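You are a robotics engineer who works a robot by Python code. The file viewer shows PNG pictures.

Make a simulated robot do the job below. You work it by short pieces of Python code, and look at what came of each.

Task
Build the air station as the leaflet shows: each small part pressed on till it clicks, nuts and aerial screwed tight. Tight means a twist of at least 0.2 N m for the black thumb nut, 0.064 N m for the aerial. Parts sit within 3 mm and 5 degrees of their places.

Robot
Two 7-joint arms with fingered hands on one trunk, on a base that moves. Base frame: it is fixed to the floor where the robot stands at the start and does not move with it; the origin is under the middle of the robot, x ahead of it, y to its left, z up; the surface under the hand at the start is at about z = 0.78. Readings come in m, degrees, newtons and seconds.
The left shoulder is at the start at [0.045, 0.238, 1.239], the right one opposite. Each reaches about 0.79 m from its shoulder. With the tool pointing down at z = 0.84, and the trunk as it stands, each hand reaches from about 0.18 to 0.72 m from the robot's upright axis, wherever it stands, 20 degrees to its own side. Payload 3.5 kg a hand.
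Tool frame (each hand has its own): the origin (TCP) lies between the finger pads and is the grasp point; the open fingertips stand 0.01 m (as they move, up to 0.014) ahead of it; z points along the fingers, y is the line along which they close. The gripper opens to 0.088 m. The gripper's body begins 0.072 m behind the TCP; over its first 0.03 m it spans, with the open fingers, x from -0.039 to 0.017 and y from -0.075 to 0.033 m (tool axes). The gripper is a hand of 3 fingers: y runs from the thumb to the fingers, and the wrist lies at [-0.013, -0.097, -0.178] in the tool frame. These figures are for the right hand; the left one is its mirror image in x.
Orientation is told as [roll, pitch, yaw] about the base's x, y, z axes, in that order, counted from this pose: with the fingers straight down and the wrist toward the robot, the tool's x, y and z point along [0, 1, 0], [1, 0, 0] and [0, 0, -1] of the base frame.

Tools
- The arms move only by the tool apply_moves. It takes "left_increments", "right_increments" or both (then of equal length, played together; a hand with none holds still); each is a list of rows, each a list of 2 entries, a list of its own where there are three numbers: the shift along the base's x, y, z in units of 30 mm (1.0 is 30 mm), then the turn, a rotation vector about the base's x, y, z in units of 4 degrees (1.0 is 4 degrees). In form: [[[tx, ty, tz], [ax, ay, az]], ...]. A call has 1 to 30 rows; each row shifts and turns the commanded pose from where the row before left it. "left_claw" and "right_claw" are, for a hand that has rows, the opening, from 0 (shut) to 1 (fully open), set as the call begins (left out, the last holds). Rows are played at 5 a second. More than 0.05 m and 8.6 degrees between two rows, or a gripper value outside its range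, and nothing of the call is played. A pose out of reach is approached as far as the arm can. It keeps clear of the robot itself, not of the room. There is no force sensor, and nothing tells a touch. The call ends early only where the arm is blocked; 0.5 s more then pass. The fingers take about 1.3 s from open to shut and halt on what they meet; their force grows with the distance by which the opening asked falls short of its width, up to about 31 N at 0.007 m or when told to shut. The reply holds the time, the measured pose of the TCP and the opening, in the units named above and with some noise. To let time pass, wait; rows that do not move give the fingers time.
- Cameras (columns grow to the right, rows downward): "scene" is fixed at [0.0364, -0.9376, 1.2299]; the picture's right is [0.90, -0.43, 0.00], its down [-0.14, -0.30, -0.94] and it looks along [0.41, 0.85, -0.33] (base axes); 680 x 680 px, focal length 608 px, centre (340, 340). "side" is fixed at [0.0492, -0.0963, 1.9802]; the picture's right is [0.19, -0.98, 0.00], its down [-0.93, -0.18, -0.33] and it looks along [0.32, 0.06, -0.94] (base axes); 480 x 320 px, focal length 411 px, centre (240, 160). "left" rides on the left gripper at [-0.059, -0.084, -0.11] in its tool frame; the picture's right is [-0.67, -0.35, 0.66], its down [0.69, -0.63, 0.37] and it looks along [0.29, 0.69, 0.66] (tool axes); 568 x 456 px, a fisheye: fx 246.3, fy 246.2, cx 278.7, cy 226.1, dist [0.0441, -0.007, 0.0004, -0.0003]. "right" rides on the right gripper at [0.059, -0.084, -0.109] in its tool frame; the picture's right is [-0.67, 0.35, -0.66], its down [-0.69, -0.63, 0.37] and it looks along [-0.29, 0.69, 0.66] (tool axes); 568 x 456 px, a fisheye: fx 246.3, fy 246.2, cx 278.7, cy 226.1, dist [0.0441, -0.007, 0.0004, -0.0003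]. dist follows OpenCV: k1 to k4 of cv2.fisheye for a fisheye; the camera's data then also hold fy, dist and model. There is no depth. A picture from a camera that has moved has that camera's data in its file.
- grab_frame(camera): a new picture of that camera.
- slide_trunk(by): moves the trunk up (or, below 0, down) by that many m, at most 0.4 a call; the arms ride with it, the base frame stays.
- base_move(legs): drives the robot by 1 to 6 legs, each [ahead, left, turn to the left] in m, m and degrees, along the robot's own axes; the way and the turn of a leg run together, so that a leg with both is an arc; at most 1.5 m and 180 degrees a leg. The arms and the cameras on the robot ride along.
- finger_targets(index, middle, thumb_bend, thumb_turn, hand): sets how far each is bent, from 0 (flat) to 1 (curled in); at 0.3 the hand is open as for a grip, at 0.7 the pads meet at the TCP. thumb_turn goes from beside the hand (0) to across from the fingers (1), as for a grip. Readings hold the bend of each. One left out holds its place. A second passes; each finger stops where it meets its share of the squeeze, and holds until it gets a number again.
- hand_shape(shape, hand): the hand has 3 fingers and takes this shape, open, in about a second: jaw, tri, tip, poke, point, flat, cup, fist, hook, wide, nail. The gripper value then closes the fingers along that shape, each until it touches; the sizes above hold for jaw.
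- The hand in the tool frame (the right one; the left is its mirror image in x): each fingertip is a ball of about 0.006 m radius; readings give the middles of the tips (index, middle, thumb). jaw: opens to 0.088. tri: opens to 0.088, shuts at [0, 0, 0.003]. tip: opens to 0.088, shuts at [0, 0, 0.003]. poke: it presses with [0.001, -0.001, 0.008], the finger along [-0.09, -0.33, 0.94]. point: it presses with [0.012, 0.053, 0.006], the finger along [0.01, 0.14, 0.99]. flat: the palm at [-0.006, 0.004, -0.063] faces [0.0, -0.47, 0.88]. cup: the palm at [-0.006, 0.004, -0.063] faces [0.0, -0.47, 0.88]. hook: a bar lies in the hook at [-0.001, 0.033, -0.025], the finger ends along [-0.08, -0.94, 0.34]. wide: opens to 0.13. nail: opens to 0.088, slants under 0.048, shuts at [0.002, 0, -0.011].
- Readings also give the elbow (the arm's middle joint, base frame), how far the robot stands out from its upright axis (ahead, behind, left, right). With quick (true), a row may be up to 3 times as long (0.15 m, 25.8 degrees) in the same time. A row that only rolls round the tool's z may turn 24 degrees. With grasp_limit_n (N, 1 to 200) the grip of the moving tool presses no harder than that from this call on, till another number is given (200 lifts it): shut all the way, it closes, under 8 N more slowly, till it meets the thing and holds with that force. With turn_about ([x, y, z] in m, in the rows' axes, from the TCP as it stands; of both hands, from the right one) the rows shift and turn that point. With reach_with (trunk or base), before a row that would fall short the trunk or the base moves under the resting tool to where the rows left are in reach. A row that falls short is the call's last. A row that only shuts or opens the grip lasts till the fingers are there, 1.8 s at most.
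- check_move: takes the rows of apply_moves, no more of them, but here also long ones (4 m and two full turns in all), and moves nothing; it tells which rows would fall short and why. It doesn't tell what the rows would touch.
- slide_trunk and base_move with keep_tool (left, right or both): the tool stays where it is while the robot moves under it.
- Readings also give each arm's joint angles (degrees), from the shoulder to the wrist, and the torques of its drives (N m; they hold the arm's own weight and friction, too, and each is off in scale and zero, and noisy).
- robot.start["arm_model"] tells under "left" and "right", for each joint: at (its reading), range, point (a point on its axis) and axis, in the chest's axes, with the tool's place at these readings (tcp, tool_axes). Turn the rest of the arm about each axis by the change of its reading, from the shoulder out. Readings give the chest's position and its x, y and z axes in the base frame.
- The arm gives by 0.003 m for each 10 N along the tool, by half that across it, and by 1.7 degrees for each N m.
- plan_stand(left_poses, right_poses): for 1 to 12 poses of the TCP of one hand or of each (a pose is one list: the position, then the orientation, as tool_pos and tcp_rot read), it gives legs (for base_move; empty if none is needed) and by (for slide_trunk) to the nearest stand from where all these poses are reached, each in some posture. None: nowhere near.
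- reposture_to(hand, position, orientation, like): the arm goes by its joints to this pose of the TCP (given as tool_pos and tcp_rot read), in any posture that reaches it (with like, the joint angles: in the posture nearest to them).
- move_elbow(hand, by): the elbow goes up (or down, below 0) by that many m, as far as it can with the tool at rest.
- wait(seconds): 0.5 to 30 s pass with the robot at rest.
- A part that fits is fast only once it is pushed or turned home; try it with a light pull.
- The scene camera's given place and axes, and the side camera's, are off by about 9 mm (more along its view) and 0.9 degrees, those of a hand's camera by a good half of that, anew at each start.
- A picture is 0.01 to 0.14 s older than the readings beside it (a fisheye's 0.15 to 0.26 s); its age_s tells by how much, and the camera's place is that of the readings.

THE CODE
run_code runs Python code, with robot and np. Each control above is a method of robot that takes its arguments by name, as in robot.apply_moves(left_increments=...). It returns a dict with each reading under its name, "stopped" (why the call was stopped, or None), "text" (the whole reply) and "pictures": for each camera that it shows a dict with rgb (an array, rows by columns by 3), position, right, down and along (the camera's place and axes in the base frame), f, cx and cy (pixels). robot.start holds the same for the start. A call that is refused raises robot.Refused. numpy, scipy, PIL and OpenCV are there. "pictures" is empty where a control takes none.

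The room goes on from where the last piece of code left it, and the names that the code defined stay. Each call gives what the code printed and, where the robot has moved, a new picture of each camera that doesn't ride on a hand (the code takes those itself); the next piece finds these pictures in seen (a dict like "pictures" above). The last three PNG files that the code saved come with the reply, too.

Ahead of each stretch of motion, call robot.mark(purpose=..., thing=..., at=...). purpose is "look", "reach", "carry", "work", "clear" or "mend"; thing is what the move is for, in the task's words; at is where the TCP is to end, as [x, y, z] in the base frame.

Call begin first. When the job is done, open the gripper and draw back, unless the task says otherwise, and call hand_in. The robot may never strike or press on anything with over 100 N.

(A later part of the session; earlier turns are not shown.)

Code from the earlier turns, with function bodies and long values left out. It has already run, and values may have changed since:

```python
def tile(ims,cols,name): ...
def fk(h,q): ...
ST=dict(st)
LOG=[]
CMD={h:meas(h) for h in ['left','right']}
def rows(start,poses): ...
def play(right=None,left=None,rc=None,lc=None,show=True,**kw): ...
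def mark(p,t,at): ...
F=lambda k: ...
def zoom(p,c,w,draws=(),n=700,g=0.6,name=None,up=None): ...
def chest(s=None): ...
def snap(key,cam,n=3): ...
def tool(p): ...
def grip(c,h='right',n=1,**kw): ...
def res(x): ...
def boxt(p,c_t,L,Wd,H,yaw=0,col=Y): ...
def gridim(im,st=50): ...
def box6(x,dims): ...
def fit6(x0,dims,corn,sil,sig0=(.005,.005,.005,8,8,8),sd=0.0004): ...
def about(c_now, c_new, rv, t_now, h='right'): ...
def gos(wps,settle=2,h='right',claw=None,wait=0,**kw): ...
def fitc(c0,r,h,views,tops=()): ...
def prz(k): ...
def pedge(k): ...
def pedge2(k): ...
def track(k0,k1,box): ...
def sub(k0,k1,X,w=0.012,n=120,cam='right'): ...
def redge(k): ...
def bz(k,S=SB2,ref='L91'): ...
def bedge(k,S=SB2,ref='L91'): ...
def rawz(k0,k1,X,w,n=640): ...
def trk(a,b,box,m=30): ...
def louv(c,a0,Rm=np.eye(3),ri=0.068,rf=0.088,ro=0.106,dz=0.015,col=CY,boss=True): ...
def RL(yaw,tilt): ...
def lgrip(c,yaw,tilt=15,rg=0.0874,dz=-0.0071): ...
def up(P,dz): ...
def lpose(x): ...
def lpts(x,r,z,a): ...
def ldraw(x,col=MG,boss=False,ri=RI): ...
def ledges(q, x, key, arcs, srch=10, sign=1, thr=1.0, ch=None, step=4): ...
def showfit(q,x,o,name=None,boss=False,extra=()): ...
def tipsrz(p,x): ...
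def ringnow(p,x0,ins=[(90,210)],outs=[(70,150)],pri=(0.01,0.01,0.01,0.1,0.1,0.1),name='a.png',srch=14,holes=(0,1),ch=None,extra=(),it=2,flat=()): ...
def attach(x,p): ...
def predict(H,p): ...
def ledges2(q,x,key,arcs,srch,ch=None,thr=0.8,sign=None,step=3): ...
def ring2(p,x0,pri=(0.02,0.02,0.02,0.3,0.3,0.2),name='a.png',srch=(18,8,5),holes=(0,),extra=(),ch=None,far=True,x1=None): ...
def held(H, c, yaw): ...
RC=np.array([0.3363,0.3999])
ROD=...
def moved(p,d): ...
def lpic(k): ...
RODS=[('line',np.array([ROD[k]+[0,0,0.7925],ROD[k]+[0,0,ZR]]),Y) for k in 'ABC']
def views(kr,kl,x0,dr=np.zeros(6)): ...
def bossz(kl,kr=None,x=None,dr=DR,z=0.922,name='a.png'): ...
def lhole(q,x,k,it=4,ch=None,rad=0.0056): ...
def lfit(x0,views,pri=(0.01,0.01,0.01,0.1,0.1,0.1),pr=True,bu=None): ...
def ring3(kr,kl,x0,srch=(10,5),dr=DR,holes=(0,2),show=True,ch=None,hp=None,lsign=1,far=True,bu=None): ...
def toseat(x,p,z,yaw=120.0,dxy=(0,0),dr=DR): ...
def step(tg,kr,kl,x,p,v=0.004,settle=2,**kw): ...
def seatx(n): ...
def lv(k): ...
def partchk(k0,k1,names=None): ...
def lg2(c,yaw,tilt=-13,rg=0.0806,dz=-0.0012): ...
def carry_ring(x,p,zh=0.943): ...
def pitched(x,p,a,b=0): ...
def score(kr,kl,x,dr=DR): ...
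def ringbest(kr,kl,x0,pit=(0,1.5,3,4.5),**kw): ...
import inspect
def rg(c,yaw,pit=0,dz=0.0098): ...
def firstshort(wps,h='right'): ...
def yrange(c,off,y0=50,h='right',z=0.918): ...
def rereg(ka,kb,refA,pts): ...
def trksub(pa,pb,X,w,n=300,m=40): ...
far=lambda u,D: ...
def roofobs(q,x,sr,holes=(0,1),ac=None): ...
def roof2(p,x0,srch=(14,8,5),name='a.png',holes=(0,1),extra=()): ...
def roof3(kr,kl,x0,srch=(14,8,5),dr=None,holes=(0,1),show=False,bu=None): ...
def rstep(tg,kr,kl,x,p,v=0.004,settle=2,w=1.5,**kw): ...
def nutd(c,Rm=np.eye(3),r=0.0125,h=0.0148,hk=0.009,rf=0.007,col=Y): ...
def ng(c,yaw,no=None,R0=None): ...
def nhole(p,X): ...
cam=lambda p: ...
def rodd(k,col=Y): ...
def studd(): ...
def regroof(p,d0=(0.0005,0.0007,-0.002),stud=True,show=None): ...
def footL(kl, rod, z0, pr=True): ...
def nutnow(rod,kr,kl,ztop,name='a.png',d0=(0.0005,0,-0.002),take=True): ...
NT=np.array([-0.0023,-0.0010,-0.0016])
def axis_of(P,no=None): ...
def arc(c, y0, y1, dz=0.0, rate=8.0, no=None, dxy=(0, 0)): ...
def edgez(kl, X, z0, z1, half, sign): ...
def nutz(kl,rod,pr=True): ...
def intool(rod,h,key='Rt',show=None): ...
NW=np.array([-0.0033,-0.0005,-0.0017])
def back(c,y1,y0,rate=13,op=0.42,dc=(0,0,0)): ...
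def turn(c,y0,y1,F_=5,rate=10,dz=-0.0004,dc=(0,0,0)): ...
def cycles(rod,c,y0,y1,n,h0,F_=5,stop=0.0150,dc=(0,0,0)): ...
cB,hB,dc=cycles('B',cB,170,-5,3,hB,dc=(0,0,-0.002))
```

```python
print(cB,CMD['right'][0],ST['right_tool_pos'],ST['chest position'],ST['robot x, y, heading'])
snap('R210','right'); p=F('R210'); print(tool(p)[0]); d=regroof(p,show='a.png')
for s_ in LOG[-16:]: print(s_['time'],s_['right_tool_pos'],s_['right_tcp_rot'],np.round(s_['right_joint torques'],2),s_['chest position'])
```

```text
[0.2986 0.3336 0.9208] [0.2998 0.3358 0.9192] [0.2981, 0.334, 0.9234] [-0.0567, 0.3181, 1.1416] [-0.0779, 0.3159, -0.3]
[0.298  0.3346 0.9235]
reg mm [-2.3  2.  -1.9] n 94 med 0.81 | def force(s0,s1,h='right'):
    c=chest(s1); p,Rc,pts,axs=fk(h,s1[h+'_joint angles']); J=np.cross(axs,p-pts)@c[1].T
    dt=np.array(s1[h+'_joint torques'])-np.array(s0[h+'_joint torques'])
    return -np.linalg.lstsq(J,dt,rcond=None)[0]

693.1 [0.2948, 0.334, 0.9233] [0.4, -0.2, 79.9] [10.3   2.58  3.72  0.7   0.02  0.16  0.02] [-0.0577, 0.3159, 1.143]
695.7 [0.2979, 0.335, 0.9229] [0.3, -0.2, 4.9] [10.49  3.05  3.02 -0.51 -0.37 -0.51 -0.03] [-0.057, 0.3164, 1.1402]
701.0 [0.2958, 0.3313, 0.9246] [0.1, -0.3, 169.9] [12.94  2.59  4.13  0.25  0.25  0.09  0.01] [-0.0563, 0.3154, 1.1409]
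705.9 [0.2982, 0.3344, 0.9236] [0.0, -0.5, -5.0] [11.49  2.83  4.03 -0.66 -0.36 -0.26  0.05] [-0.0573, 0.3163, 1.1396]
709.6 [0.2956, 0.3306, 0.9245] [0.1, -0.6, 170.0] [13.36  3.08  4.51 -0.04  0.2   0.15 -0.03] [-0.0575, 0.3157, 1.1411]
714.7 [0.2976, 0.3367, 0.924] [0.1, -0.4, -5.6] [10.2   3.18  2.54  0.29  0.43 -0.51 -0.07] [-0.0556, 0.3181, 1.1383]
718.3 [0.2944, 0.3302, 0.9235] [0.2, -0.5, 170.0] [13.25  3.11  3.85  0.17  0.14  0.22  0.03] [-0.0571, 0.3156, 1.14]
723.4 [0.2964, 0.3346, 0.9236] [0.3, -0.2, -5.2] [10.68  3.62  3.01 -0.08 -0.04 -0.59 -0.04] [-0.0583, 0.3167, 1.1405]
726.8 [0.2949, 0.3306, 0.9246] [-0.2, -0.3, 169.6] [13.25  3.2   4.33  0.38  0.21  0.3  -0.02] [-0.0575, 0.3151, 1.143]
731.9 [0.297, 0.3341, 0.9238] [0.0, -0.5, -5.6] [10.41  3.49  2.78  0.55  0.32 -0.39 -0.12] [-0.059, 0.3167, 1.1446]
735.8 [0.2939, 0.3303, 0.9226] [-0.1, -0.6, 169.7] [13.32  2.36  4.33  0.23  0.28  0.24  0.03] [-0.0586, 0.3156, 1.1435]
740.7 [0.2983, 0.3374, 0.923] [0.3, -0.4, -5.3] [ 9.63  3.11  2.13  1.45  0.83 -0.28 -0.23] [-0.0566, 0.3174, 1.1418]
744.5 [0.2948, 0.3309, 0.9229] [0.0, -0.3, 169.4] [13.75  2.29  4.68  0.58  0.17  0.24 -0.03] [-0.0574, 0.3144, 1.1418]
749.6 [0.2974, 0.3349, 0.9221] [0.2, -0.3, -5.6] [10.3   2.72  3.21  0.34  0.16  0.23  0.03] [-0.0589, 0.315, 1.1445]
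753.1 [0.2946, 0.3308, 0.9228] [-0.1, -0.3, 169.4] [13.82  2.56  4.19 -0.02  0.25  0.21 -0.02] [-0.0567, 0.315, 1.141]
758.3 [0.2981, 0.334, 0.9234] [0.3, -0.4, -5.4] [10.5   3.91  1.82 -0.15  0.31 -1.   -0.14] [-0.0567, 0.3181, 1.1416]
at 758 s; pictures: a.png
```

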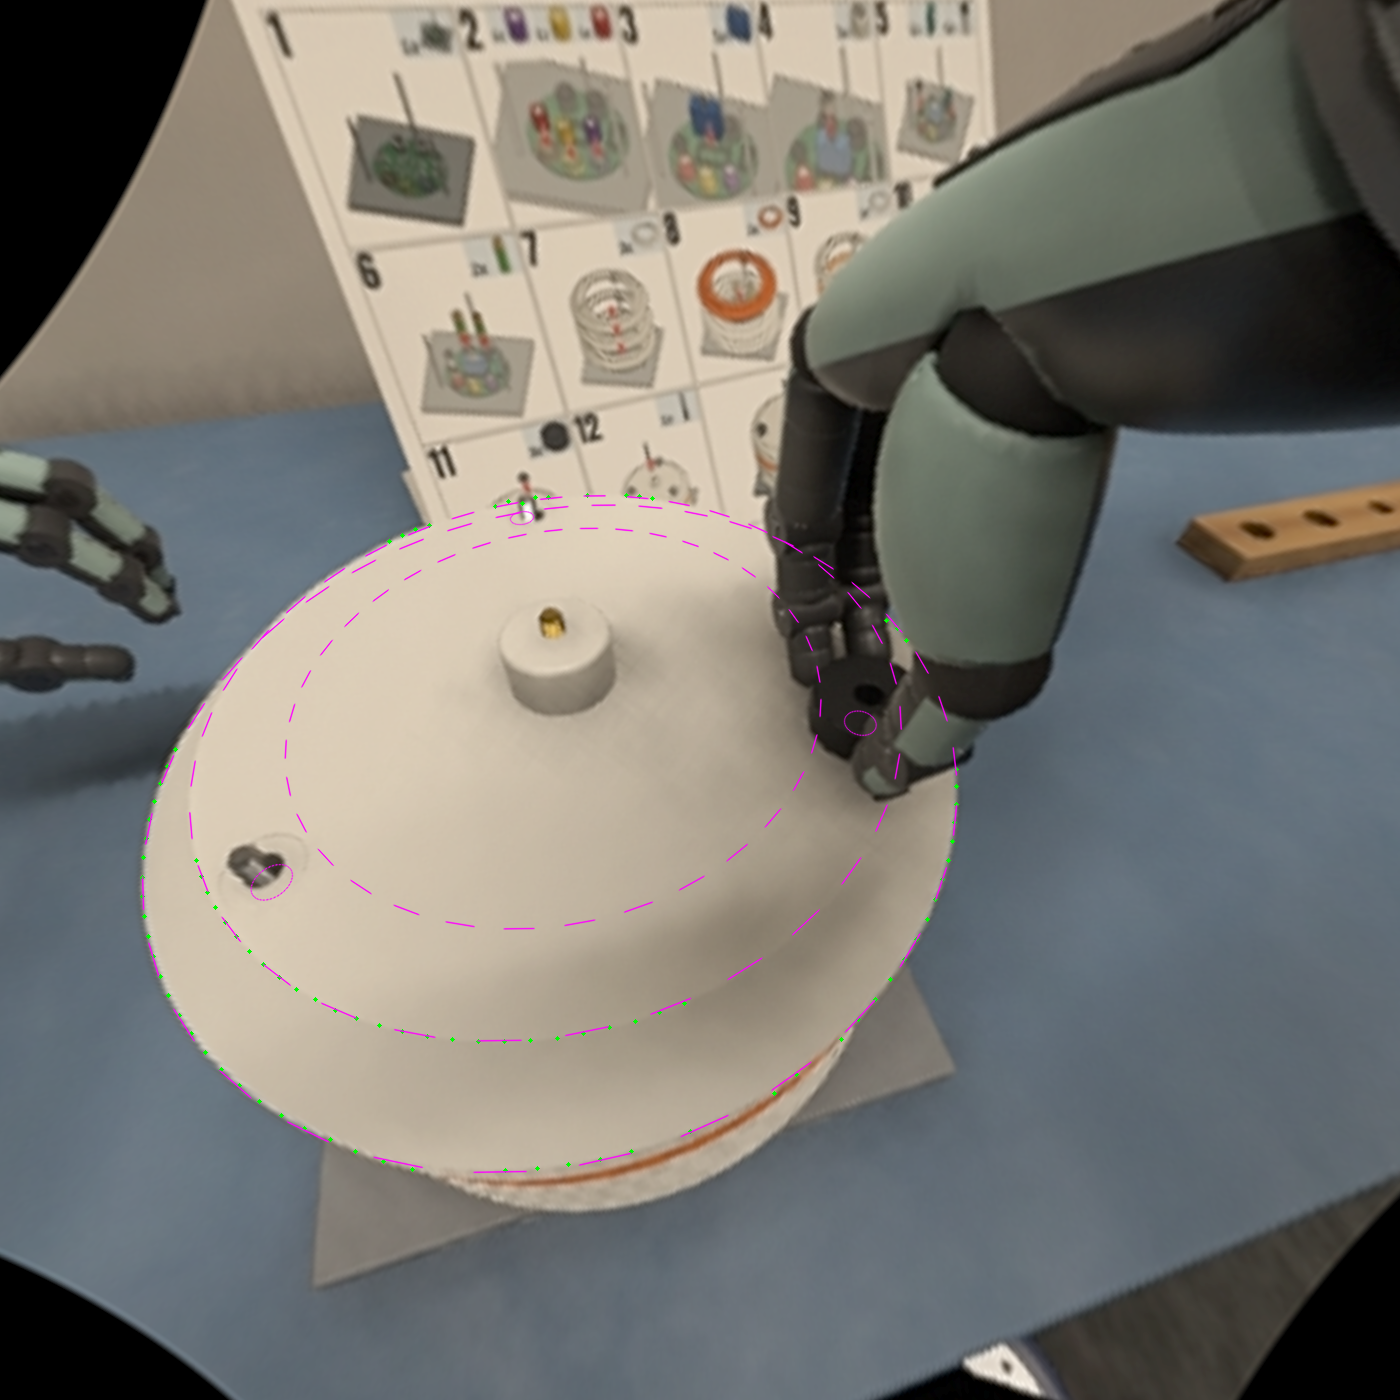

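```python
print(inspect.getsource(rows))
X=ROD['B']; print('nut height',edgez('L148',X,0.926,0.935,np.linspace(-0.007,0.007,15),1)-edgez('L148',X,0.9152,0.920,np.r_[np.linspace(-0.006,-0.004,4),np.linspace(0.004,0.006,4)],-1))
def rd(n=4):
    S=[robot.grab_frame(camera='side') for i in range(n)]; o=dict(ST)
    for k in ('right_joint torques','right_joint angles'): o[k]=np.mean([s[k] for s in S],0)
    return o
def wrench(s0,s1,h='right',no=None):
    c=chest(); p,Rc,pts,axs=fk(h,s1[h+'_joint angles']); p=p+Rc@(NT if no is None else no); J=np.hstack([np.cross(axs,p-pts)@c[1].T,axs@c[1].T])
    dt=np.array(s1[h+'_joint torques'])-np.array(s0[h+'_joint torques']); w=1/np.array([0.4,0.4,0.3,0.3,0.08,0.08,0.03])
    A=np.vstack([J*w[:,None],np.diag([1/10,1/10,1/10,1/0.15,1/0.15,1/2.0])]); sol=np.linalg.lstsq(A,np.r_[dt*w,np.zeros(6)],rcond=None)[0]
    cov=np.linalg.inv(A.T@A); print('hand on thing: F',sol[:3].round(1),'T',sol[3:].round(2),'+-%.2f'%np.sqrt(cov[5,5])); return sol
s=[ng(cB,-4,NT)]+arc(cB,-4,170,-0.001,rate=13); play(right=s+[s[-1]],rc=0.42,grasp_limit_n=200); cB=cB+[0,0,-0.001]
v,Rm=intool('B',hB); sO=rd(); print(sO['right_joint torques'],[robot.grab_frame(camera='side')['right_joint torques'] for i in range(3)])
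c,d,p=nutnow('B','R211','L158',0.9074+hB); nutz('L158','B')
```

```text
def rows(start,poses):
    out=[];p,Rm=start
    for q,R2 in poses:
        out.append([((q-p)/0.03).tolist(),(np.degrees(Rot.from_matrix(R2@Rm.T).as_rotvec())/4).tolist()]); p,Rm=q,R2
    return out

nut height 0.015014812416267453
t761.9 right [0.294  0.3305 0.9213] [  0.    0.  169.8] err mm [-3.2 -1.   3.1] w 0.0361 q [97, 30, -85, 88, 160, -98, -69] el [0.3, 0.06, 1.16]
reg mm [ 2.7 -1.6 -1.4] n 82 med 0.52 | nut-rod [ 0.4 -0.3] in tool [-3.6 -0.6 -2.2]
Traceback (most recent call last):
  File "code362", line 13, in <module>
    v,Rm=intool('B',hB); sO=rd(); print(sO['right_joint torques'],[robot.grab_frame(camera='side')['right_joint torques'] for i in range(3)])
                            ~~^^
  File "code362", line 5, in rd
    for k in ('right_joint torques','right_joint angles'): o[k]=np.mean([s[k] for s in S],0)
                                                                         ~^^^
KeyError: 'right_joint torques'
at 762 s; pictures: scene, side
```

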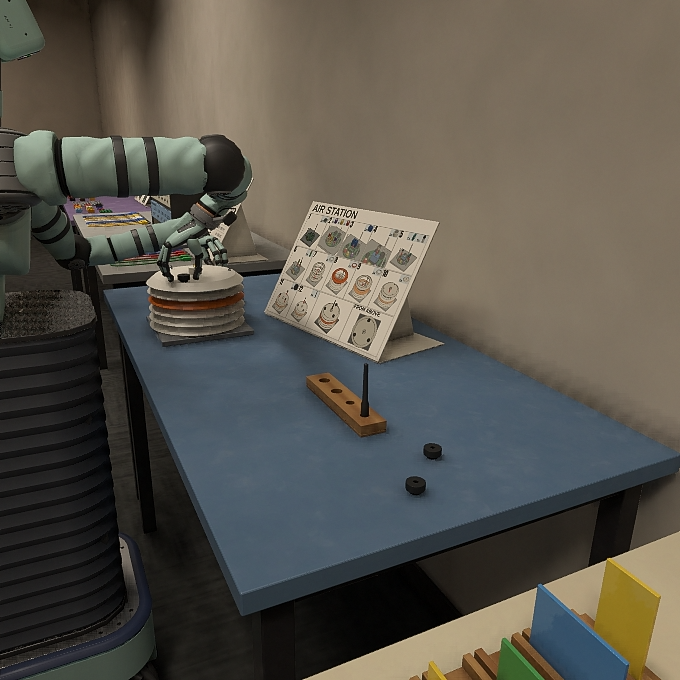

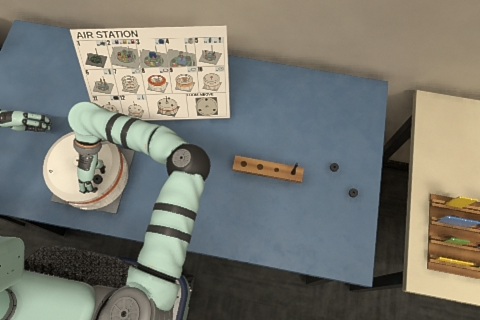

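```python
for i in range(3):
    r=robot.check_move(right_increments=[[[0,0,0],[0,0,0]]]); print(list(r.keys())[:8], r.get('right_joint torques'))
print(list(robot.grab_frame(camera='side').keys()))
c,d,p=nutnow('B','R211','L158',0.9074+hB); nutz('L158','B')
```

```text
['stopped', 'text', 'every row is in reach', 'right fingertips at the last pose, as now bent (base frame)', 'pictures'] None
['stopped', 'text', 'every row is in reach', 'right fingertips at the last pose, as now bent (base frame)', 'pictures'] None
['stopped', 'text', 'every row is in reach', 'right fingertips at the last pose, as now bent (base frame)', 'pictures'] None
['stopped', 'text', 'taken', 'pictures']
reg mm [ 2.7 -1.7 -1.4] n 80 med 0.58 | nut-rod mm [ 0.4 -0.3] z 0.9222 in tool [-3.6 -0.6 -2.2]
L158 top 922.70 roofline 907.78 diff 14.92
at 762 s; pictures: scene, side, a.png
```

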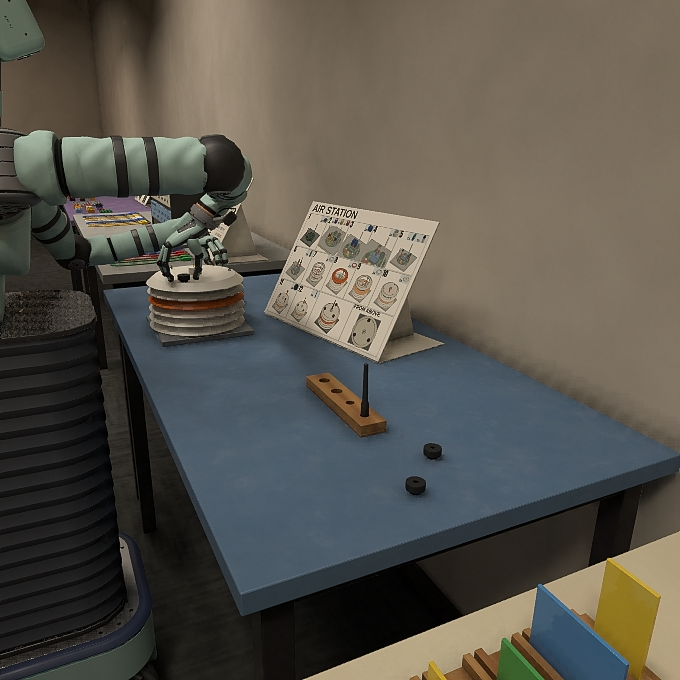

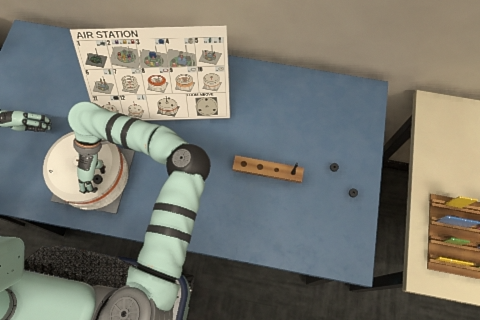

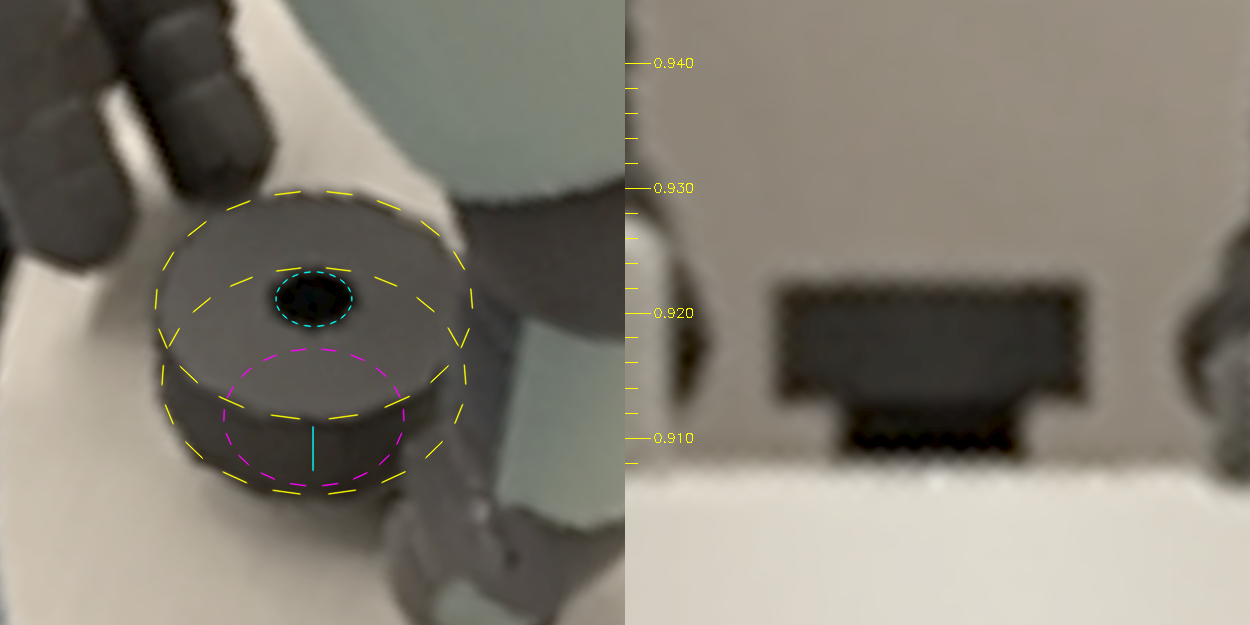

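```python
def gfeat(s,i,h='right'):
    c=chest(s); p,Rc,pts,axs=fk(h,s[h+'_joint angles']); g=c[1].T@np.array([0,0,1.]); V=[]
    for j in range(i,6): V+=[axs[j+1],np.cross(axs[j],axs[j+1])]+([axs[j]] if j>i else [])
    V+=list(Rc.T)
    return np.array([axs[i]@np.cross(v,g) for v in V]+[1.0])
LG=[s for s in LOG if 'right_joint torques' in s and 'chest axes' in s]; print(len(LG))
GM=[]
for i in range(7):
    A=np.array([gfeat(s,i) for s in LG]); y=np.array([s['right_joint torques'][i] for s in LG]); w=np.ones(len(y))
    for it in range(15):
        th=np.linalg.solve((A*w[:,None]).T@A+1e-3*np.eye(A.shape[1]),(A*w[:,None]).T@y); r_=y-A@th; sg=1.48*np.median(abs(r_)); w=1/(1+(r_/(1.5*sg))**2)
    GM.append(th); print(i+1,'sigma %.3f'%sg,end='; ')
def tres(s): return np.array([s['right_joint torques'][i]-gfeat(s,i)@GM[i] for i in range(7)])
SIG=np.array([0.5,0.4,0.3,0.3,0.08,0.08,0.03])
def wrench(s=None,no=None,pr=True):
    s=s or ST; c=chest(s); p,Rc,pts,axs=fk('right',s['right_joint angles']); p=p+Rc@(NT if no is None else no); J=np.hstack([np.cross(axs,p-pts)@c[1].T,axs@c[1].T]); w=1/SIG
    A=np.vstack([J*w[:,None],np.diag([1/10,1/10,1/10,1/0.1,1/0.1,1/2.0])]); sol=np.linalg.lstsq(A,np.r_[tres(s)*w,np.zeros(6)],rcond=None)[0]
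    if pr: print('t%.1f yaw %.0f hand on thing: F'%(s['time'],s['right_tcp_rot'][2]),sol[:3].round(1),'T',sol[3:].round(2),'+-%.2f'%np.sqrt(np.linalg.inv(A.T@A)[5,5]))
    return sol
print()
for s_ in LOG[-18:]: wrench(s_)
```

```text
386
1 sigma 0.376; 2 sigma 0.364; 3 sigma 0.209; 4 sigma 0.258; 5 sigma 0.060; 6 sigma 0.075; 7 sigma 0.041; 
t690.2 yaw 160 hand on thing: F [ 1.   0.4 -2.9] T [0.01 0.02 0.01] +-0.06
t693.1 yaw 80 hand on thing: F [-1.2 -2.2  0.8] T [-0.02 -0.04 -0.04] +-0.07
t695.7 yaw 5 hand on thing: F [ 1.7 -0.2 -1. ] T [-0.02 -0.01  0.02] +-0.07
t701.0 yaw 170 hand on thing: F [-0.4 -0.5 -0.1] T [-0.01  0.02  0.02] +-0.06
t705.9 yaw -5 hand on thing: F [-0.5  1.5  1.7] T [-0.06  0.03 -0.06] +-0.07
t709.6 yaw 170 hand on thing: F [ 0.6 -0.1  0.8] T [0.01 0.02 0.03] +-0.06
t714.7 yaw -6 hand on thing: F [-1.6 -3.5  1.2] T [-0.07 -0.   -0.1 ] +-0.07
t718.3 yaw 170 hand on thing: F [ 0.2 -0.2 -0.7] T [ 0.02  0.01 -0.06] +-0.06
t723.4 yaw -5 hand on thing: F [-0.4 -2.   1.9] T [-0.03 -0.   -0.03] +-0.07
t726.8 yaw 170 hand on thing: F [0.2 0.3 0.1] T [ 0.04  0.   -0.02] +-0.06
t731.9 yaw -6 hand on thing: F [-1.9 -3.1  1.5] T [-0.02  0.03  0.  ] +-0.07
t735.8 yaw 170 hand on thing: F [-0.3  0.3  0. ] T [-0.03  0.   -0.02] +-0.06
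t740.7 yaw -5 hand on thing: F [-3.7 -5.1  1. ] T [-0.03  0.02  0.03] +-0.07
t744.5 yaw 169 hand on thing: F [-0.1  0.8  0.4] T [-0.06 -0.06  0.06] +-0.06
t749.6 yaw -6 hand on thing: F [-2.   0.5 -1.3] T [-0.01  0.08 -0.08] +-0.07
t753.1 yaw 169 hand on thing: F [0.2 0.3 0.3] T [-0.02  0.02  0.03] +-0.06
t758.3 yaw -5 hand on thing: F [ 0.4 -5.2  1.7] T [-0.07 -0.03 -0.04] +-0.07
t761.9 yaw 170 hand on thing: F [ 0.   0.2 -0.4] T [-0.01 -0.   -0.04] +-0.06
at 762 s; pictures: none, as the robot has not moved
```

```python
def seg(c,ya,yb,y0=170,y1=-5,rate=8,dxy=(0.0007,0.0013),first=False,F_=14):
    f=(yb-ya)/(y1-y0); s=arc(c,ya,yb,-0.001*abs(ya-yb)/360,rate=rate,dxy=np.array(dxy)*f)
    if first: play(right=[CMD['right']]+s,rc=0.0,grasp_limit_n=F_)
    else: play(right=s)
    w=wrench(); return axis_of(CMD['right']),w
mark('work','thumb nut',CMD['right'][0])
cB,w=seg(cB,170,125,first=True); snap('Lt','left'); nutz('Lt','B'); print(ST['right_fingertips'])
c,d,p=nutnow('B','R212','L159',0.9221)
```

```text
t764.9 right [0.2935 0.3323 0.9202] [  0.2  -0.4 124.5] err mm [-2.8 -1.1  2.1] w 0.0157 q [94, 43, -85, 105, 137, -62, -40] el [0.29, -0.01, 1.16]
t764.9 yaw 124 hand on thing: F [2.1 0.3 1. ] T [-0.   -0.03 -0.1 ] +-0.07
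Lt top 923.07 roofline 907.90 diff 15.18
[[0.0058, 0.0119, 0.0037], [-0.0088, 0.0144, 0.0035], [0.0006, -0.0164, 0.0019]]
reg mm [ 0.2 -1.3 -1.7] n 104 med 0.79 | nut-rod mm [ 0.  -0.1] z 0.9221 in tool [-3.7 -0.9 -2.6]
at 765 s; pictures: scene, side, a.png
```

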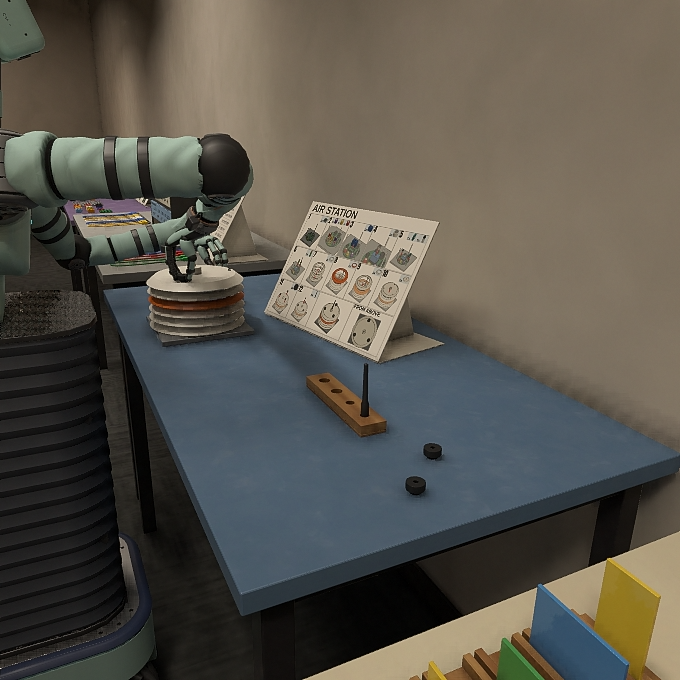

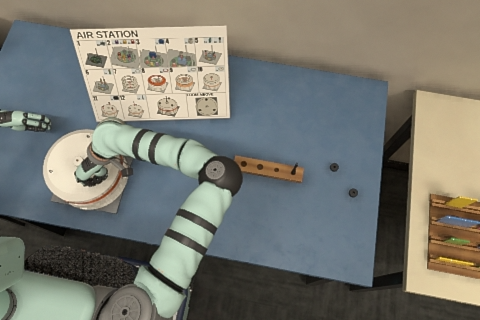

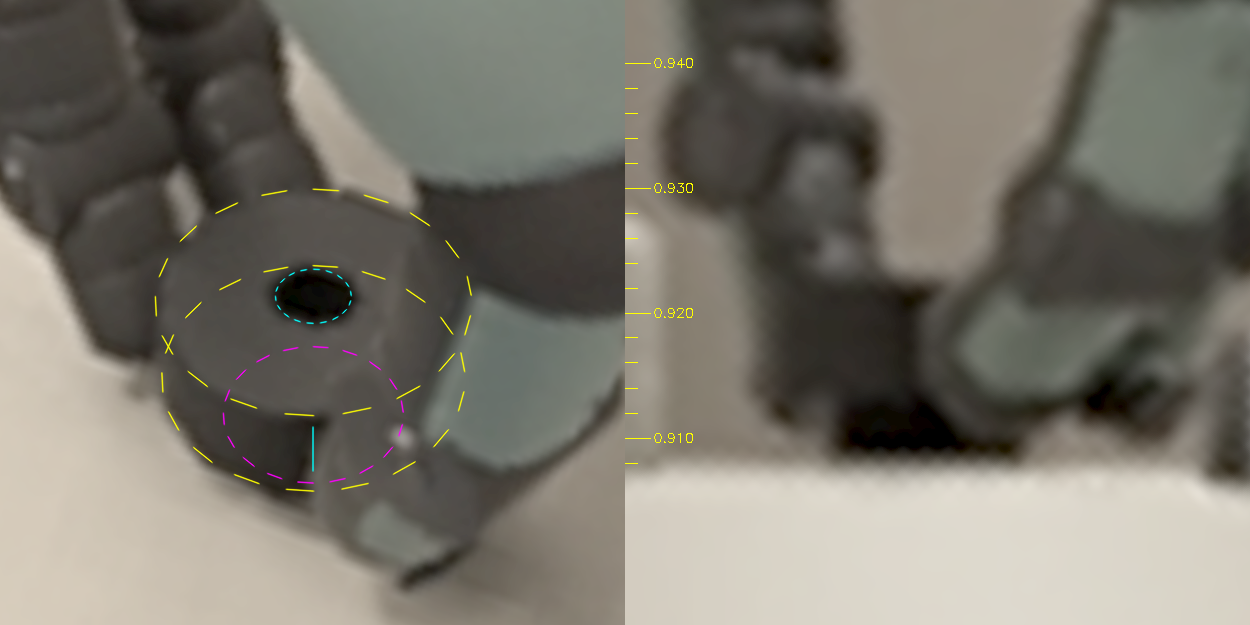

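```python
for ya,yb in ((125,80),(80,35),(35,-5)):
    cB,w=seg(cB,ya,yb); print(ST['right_fingertips']); yB=yb
    if w[5]<-0.3 or ST.get('stopped'): break
c,d,p=nutnow('B','R213','L160',0.9220); nutz('L160','B')
```

```text
t766.8 right [0.2947 0.3349 0.9206] [ 0.4 -0.2 79.4] err mm [-2.2 -0.8  2.7] w 0.0156 q [106, 48, -101, 123, 81, -33, 36] el [0.27, -0.02, 1.23]
t766.8 yaw 79 hand on thing: F [ 1.2 -4.1  2.5] T [-0.04 -0.03 -0.06] +-0.07
[[0.0057, 0.012, 0.0039], [-0.01, 0.0137, 0.0029], [0.0006, -0.0164, 0.0019]]
t768.8 right [0.2965 0.3371 0.9219] [ 0.1 -0.3 34.3] err mm [-2.1  0.   4.1] w 0.0163 q [104, 40, -95, 132, 67, -77, 116] el [0.29, 0.01, 1.21]
t768.8 yaw 34 hand on thing: F [ 0.5 -2.5  2.4] T [-0.05  0.01 -0.06] +-0.07
[[0.0053, 0.0121, 0.0037], [-0.0099, 0.014, 0.003], [0.0018, -0.0182, 0.0016]]
t770.6 right [0.2983 0.3368 0.9215] [ 0.2 -0.2 -5.4] err mm [-2.2 -0.3  3.8] w 0.0166 q [115, 26, -100, 125, 92, -101, 165] el [0.29, 0.1, 1.24]
t770.6 yaw -5 hand on thing: F [-1.7 -1.3  0.9] T [-0.03  0.   -0.05] +-0.07
[[0.0053, 0.0121, 0.0037], [-0.0099, 0.014, 0.003], [-0.0002, -0.0174, 0.0018]]
reg mm [ 1.2 -0.8 -0.9] n 90 med 0.71 | nut-rod mm [ 0.5 -0.6] z 0.9220 in tool [-4.1 -1.  -1.6]
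L160 top 922.27 roofline 907.82 diff 14.45
at 771 s; pictures: scene, side, a.png
```

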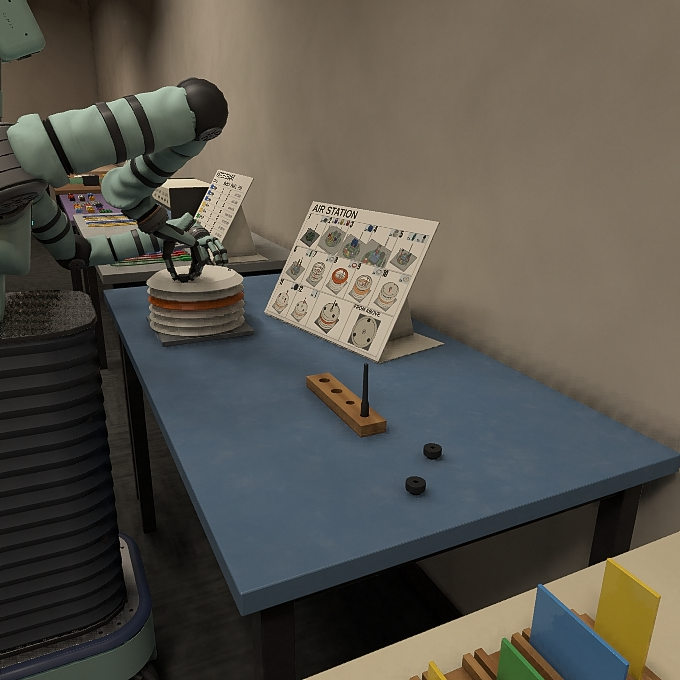

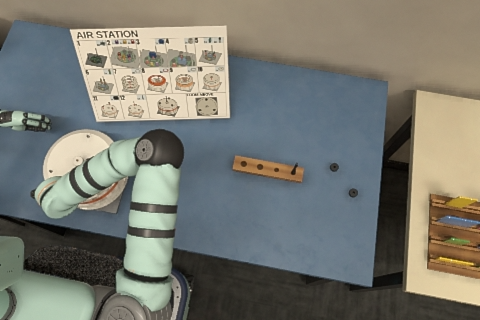

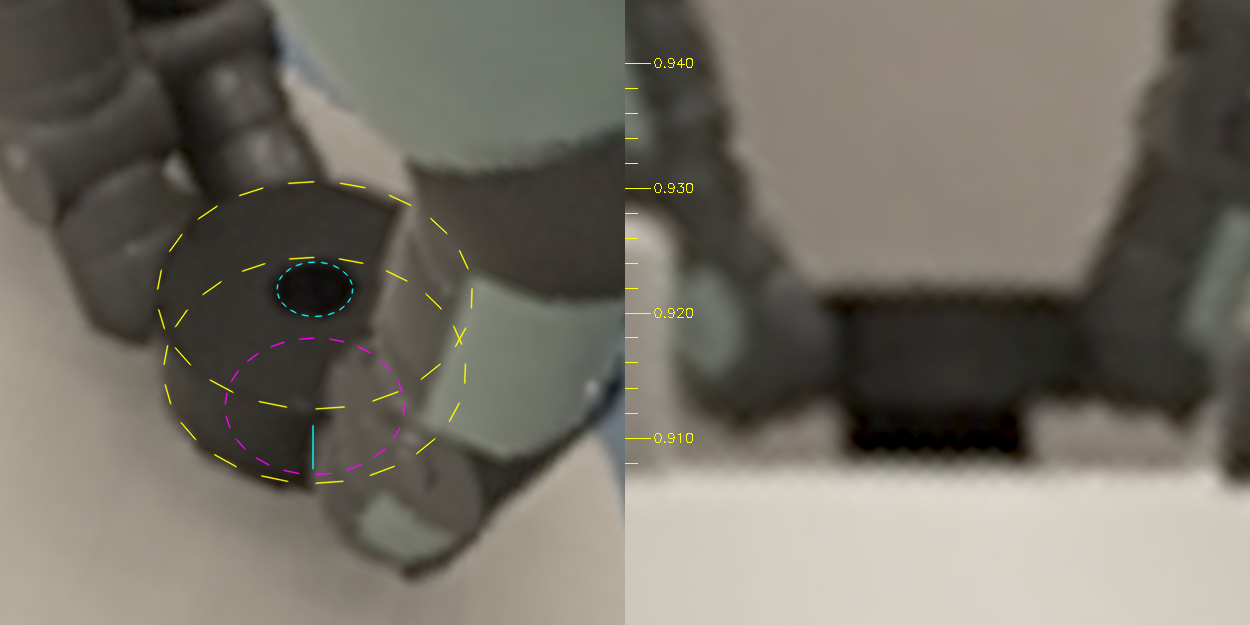

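```python
DXY=np.array([0.0007,0.0013])
def swing(c,y1,y0,dc=(0,0,0),rate=13,op=0.42):
    s=[ng(c,y1+1.0,NT)]+arc(c,y1+1.0,y0,dc[2],rate=rate,dxy=np.array(dc[:2])); play(right=s+[s[-1]],rc=op,grasp_limit_n=200,show=False); return axis_of(CMD['right'])
cB=swing(cB,-5,170,dc=(*(-DXY),-0.0003)); v,Rm=intool('B',0.01445); snap('Lt','left'); nutz('Lt','B')
if np.abs(v-NW).max()<0.0025:
    for ya,yb in ((170,125),(125,80),(80,35),(35,-5)):
        cB,w=seg(cB,ya,yb,first=ya==170); print(ST['right_fingertips']); yB=yb
        if w[5]<-0.22 or ST.get('stopped'): break
    c,d,p=nutnow('B','R214','L161',0.9216); nutz('L161','B')
```

```text
reg mm [ 2.4 -2.9 -0.8] n 80 med 0.79 | nut-rod [ 2.  -1.4] in tool [-3.9 -0.5 -2.2]
Lt top 922.29 roofline 907.80 diff 14.49
t776.7 right [0.2926 0.3312 0.9222] [  0.2  -0.3 124.7] err mm [-3.7 -2.2  4.9] w 0.0177 q [95, 43, -86, 105, 138, -61, -41] el [0.29, -0.01, 1.17]
t776.7 yaw 125 hand on thing: F [ 3.9  1.2 -0.9] T [ 0.08  0.03 -0.07] +-0.07
[[0.0044, 0.0121, 0.0035], [-0.0088, 0.0145, 0.0042], [0.0003, -0.0177, 0.0021]]
t778.5 right [0.2921 0.3345 0.9205] [ 0.7 -0.2 79.6] err mm [-4.8 -1.2  3.3] w 0.017 q [110, 47, -105, 123, 80, -28, 37] el [0.28, -0.01, 1.24]
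t778.5 yaw 80 hand on thing: F [ 4.5 -5.2  2. ] T [-0.15 -0.1  -0.13] +-0.07
[[0.0057, 0.011, 0.0023], [-0.0088, 0.0145, 0.0042], [-0.0009, -0.0169, 0.0014]]
t780.2 right [0.2956 0.3371 0.9214] [ 0.5 -0.4 35.1] err mm [-3.   0.   4.4] w 0.0177 q [107, 41, -97, 132, 66, -74, 116] el [0.29, 0.02, 1.22]
t780.2 yaw 35 hand on thing: F [ 2.8 -6.1  2. ] T [-0.09 -0.1  -0.28] +-0.07
[[0.0051, 0.0103, 0.0024], [-0.0081, 0.0151, 0.0035], [-0.002, -0.0179, 0.0018]]
reg mm [-1.4  0.4 -2.4] n 94 med 0.61 | nut-rod mm [-1.4  0.5] z 0.9216 in tool [-5.6 -1.4 -1.9]
L161 top 921.49 roofline 907.35 diff 14.13
at 780 s; pictures: scene, side, a.png
```

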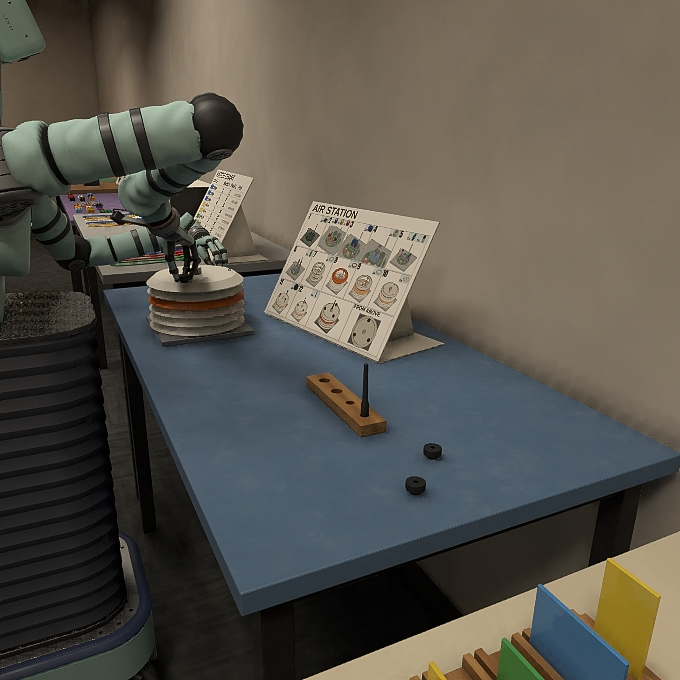

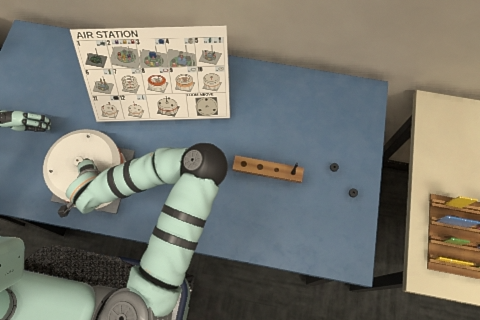

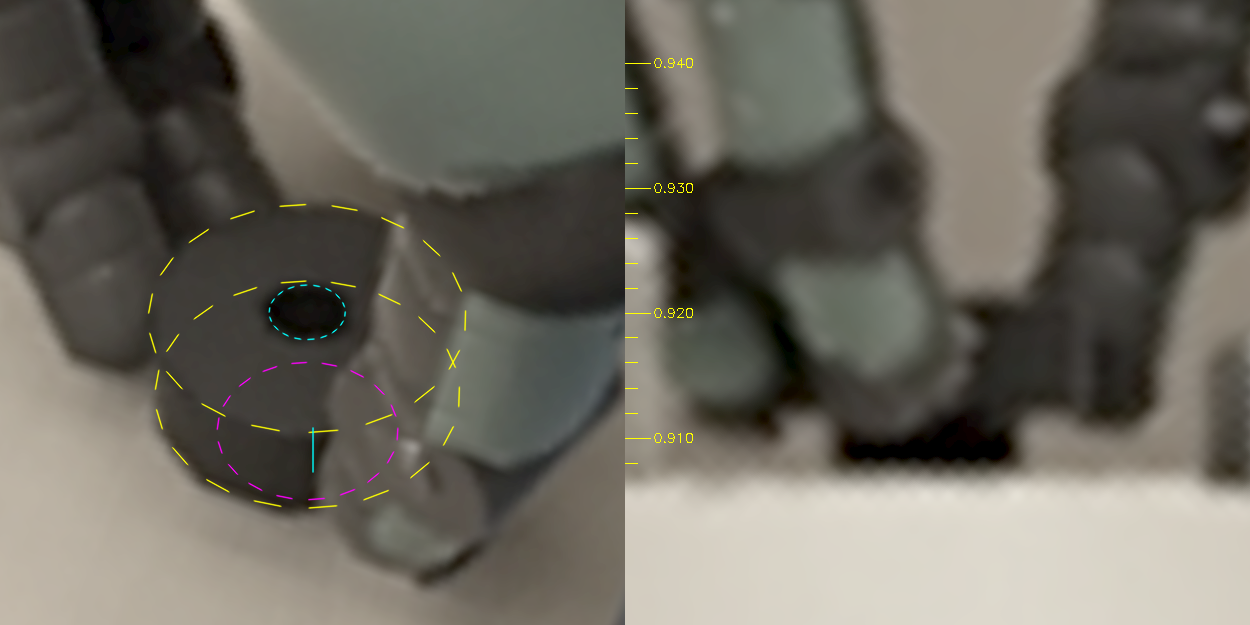

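```python
s=arc(cB,35,15,0,rate=4,dxy=(-0.0002,0.0008)); play(right=s,rc=0.0,grasp_limit_n=20); w=wrench(); cB=axis_of(CMD['right']); print(ST['right_fingertips'])
c,d,p=nutnow('B','R215','L162',0.9216); nutz('L162','B')
```

```text
t782.0 right [0.2978 0.3419 0.9204] [ 0.1 -0.4 14.6] err mm [-1.5  4.   3.4] w 0.0096 q [112, 33, -99, 130, 78, -90, 144] el [0.29, 0.06, 1.23]
t782.0 yaw 15 hand on thing: F [ -4.5 -12.4   3.8] T [-0.05 -0.09 -0.07] +-0.07
[[0.0064, 0.0055, 0.0016], [-0.0086, 0.0117, 0.0041], [0.0093, -0.0003, -0.0025]]
reg mm [ 1.3 -0.8 -1. ] n 102 med 1.00 | nut-rod mm [9.4 9.4] z 0.9216 in tool [-0.8  7.5 -1.5]
L162 top 927.93 roofline 907.88 diff 20.05
at 784 s; pictures: scene, side, a.png
```

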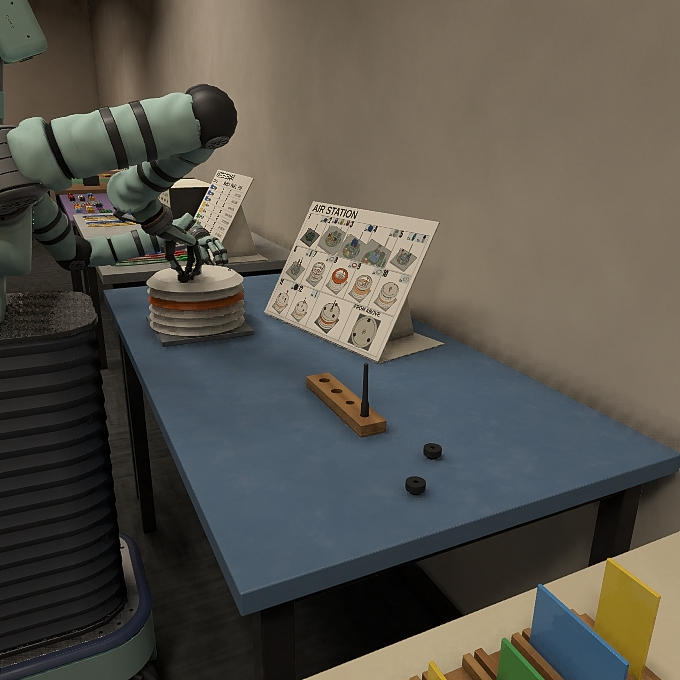

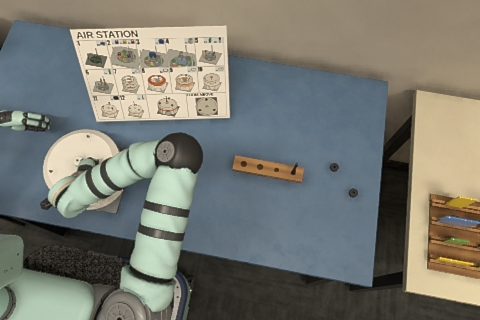

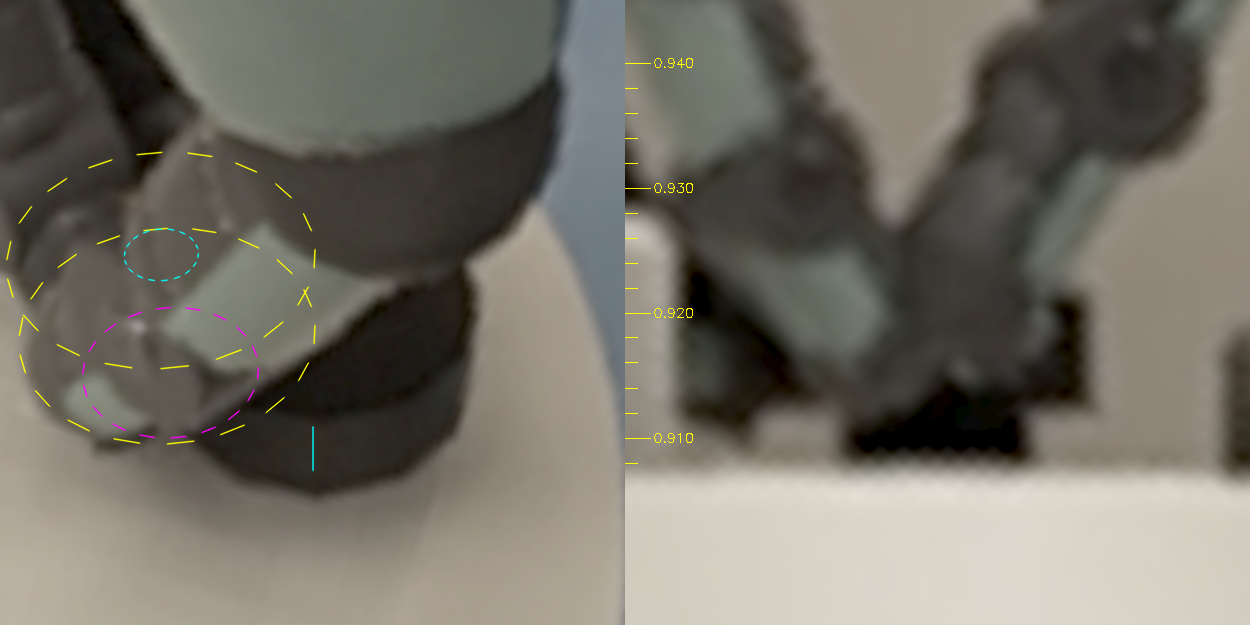

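```python
mark('mend','thumb nut',CMD['right'][0])
grip(0.45,grasp_limit_n=200); wrench()
c,d,p=nutnow('B','R216','L163',0.9216); nutz('L163','B')
a=zoom(lpic('L146'),np.array([*RC,0.86]),0.3,RODS,n=750,g=0.8); b=zoom(lpic('L163'),np.array([*RC,0.86]),0.3,RODS,n=750,g=0.8); tile([a['im'],b['im']],2,'b.png')
for nm,box in (('plate',(40,620,200,720)),('louvL',(60,380,160,520)),('leaflet',(0,330,60,430)),('rack',(640,60,745,140))): print(nm,trk(a['rgb'],b['rgb'],box,m=15),end=' ')
```

```text
t786.1 right [0.2971 0.3369 0.9208] [-0.1 -0.2 14.4] err mm [-2.2 -1.   3.8] w 0.0408 q [112, 33, -99, 130, 78, -90, 144] el [0.29, 0.06, 1.23]
t786.1 yaw 14 hand on thing: F [ 0.3  0.9 -1.2] T [-0.04 -0.01  0.01] +-0.07
reg mm [ 0.4 -0.2 -1.4] n 90 med 0.81 | nut-rod mm [ 0.5 -0.1] z 0.9216 in tool [-3.9 -0.5 -1.5]
L163 top 921.89 roofline 907.52 diff 14.37
plate (0, 0, 1.0) louvL (0, 0, 0.99) leaflet (0, 0, 1.0) rack (0, 0, 1.0)
at 786 s; pictures: scene, side, a.png, b.png
```

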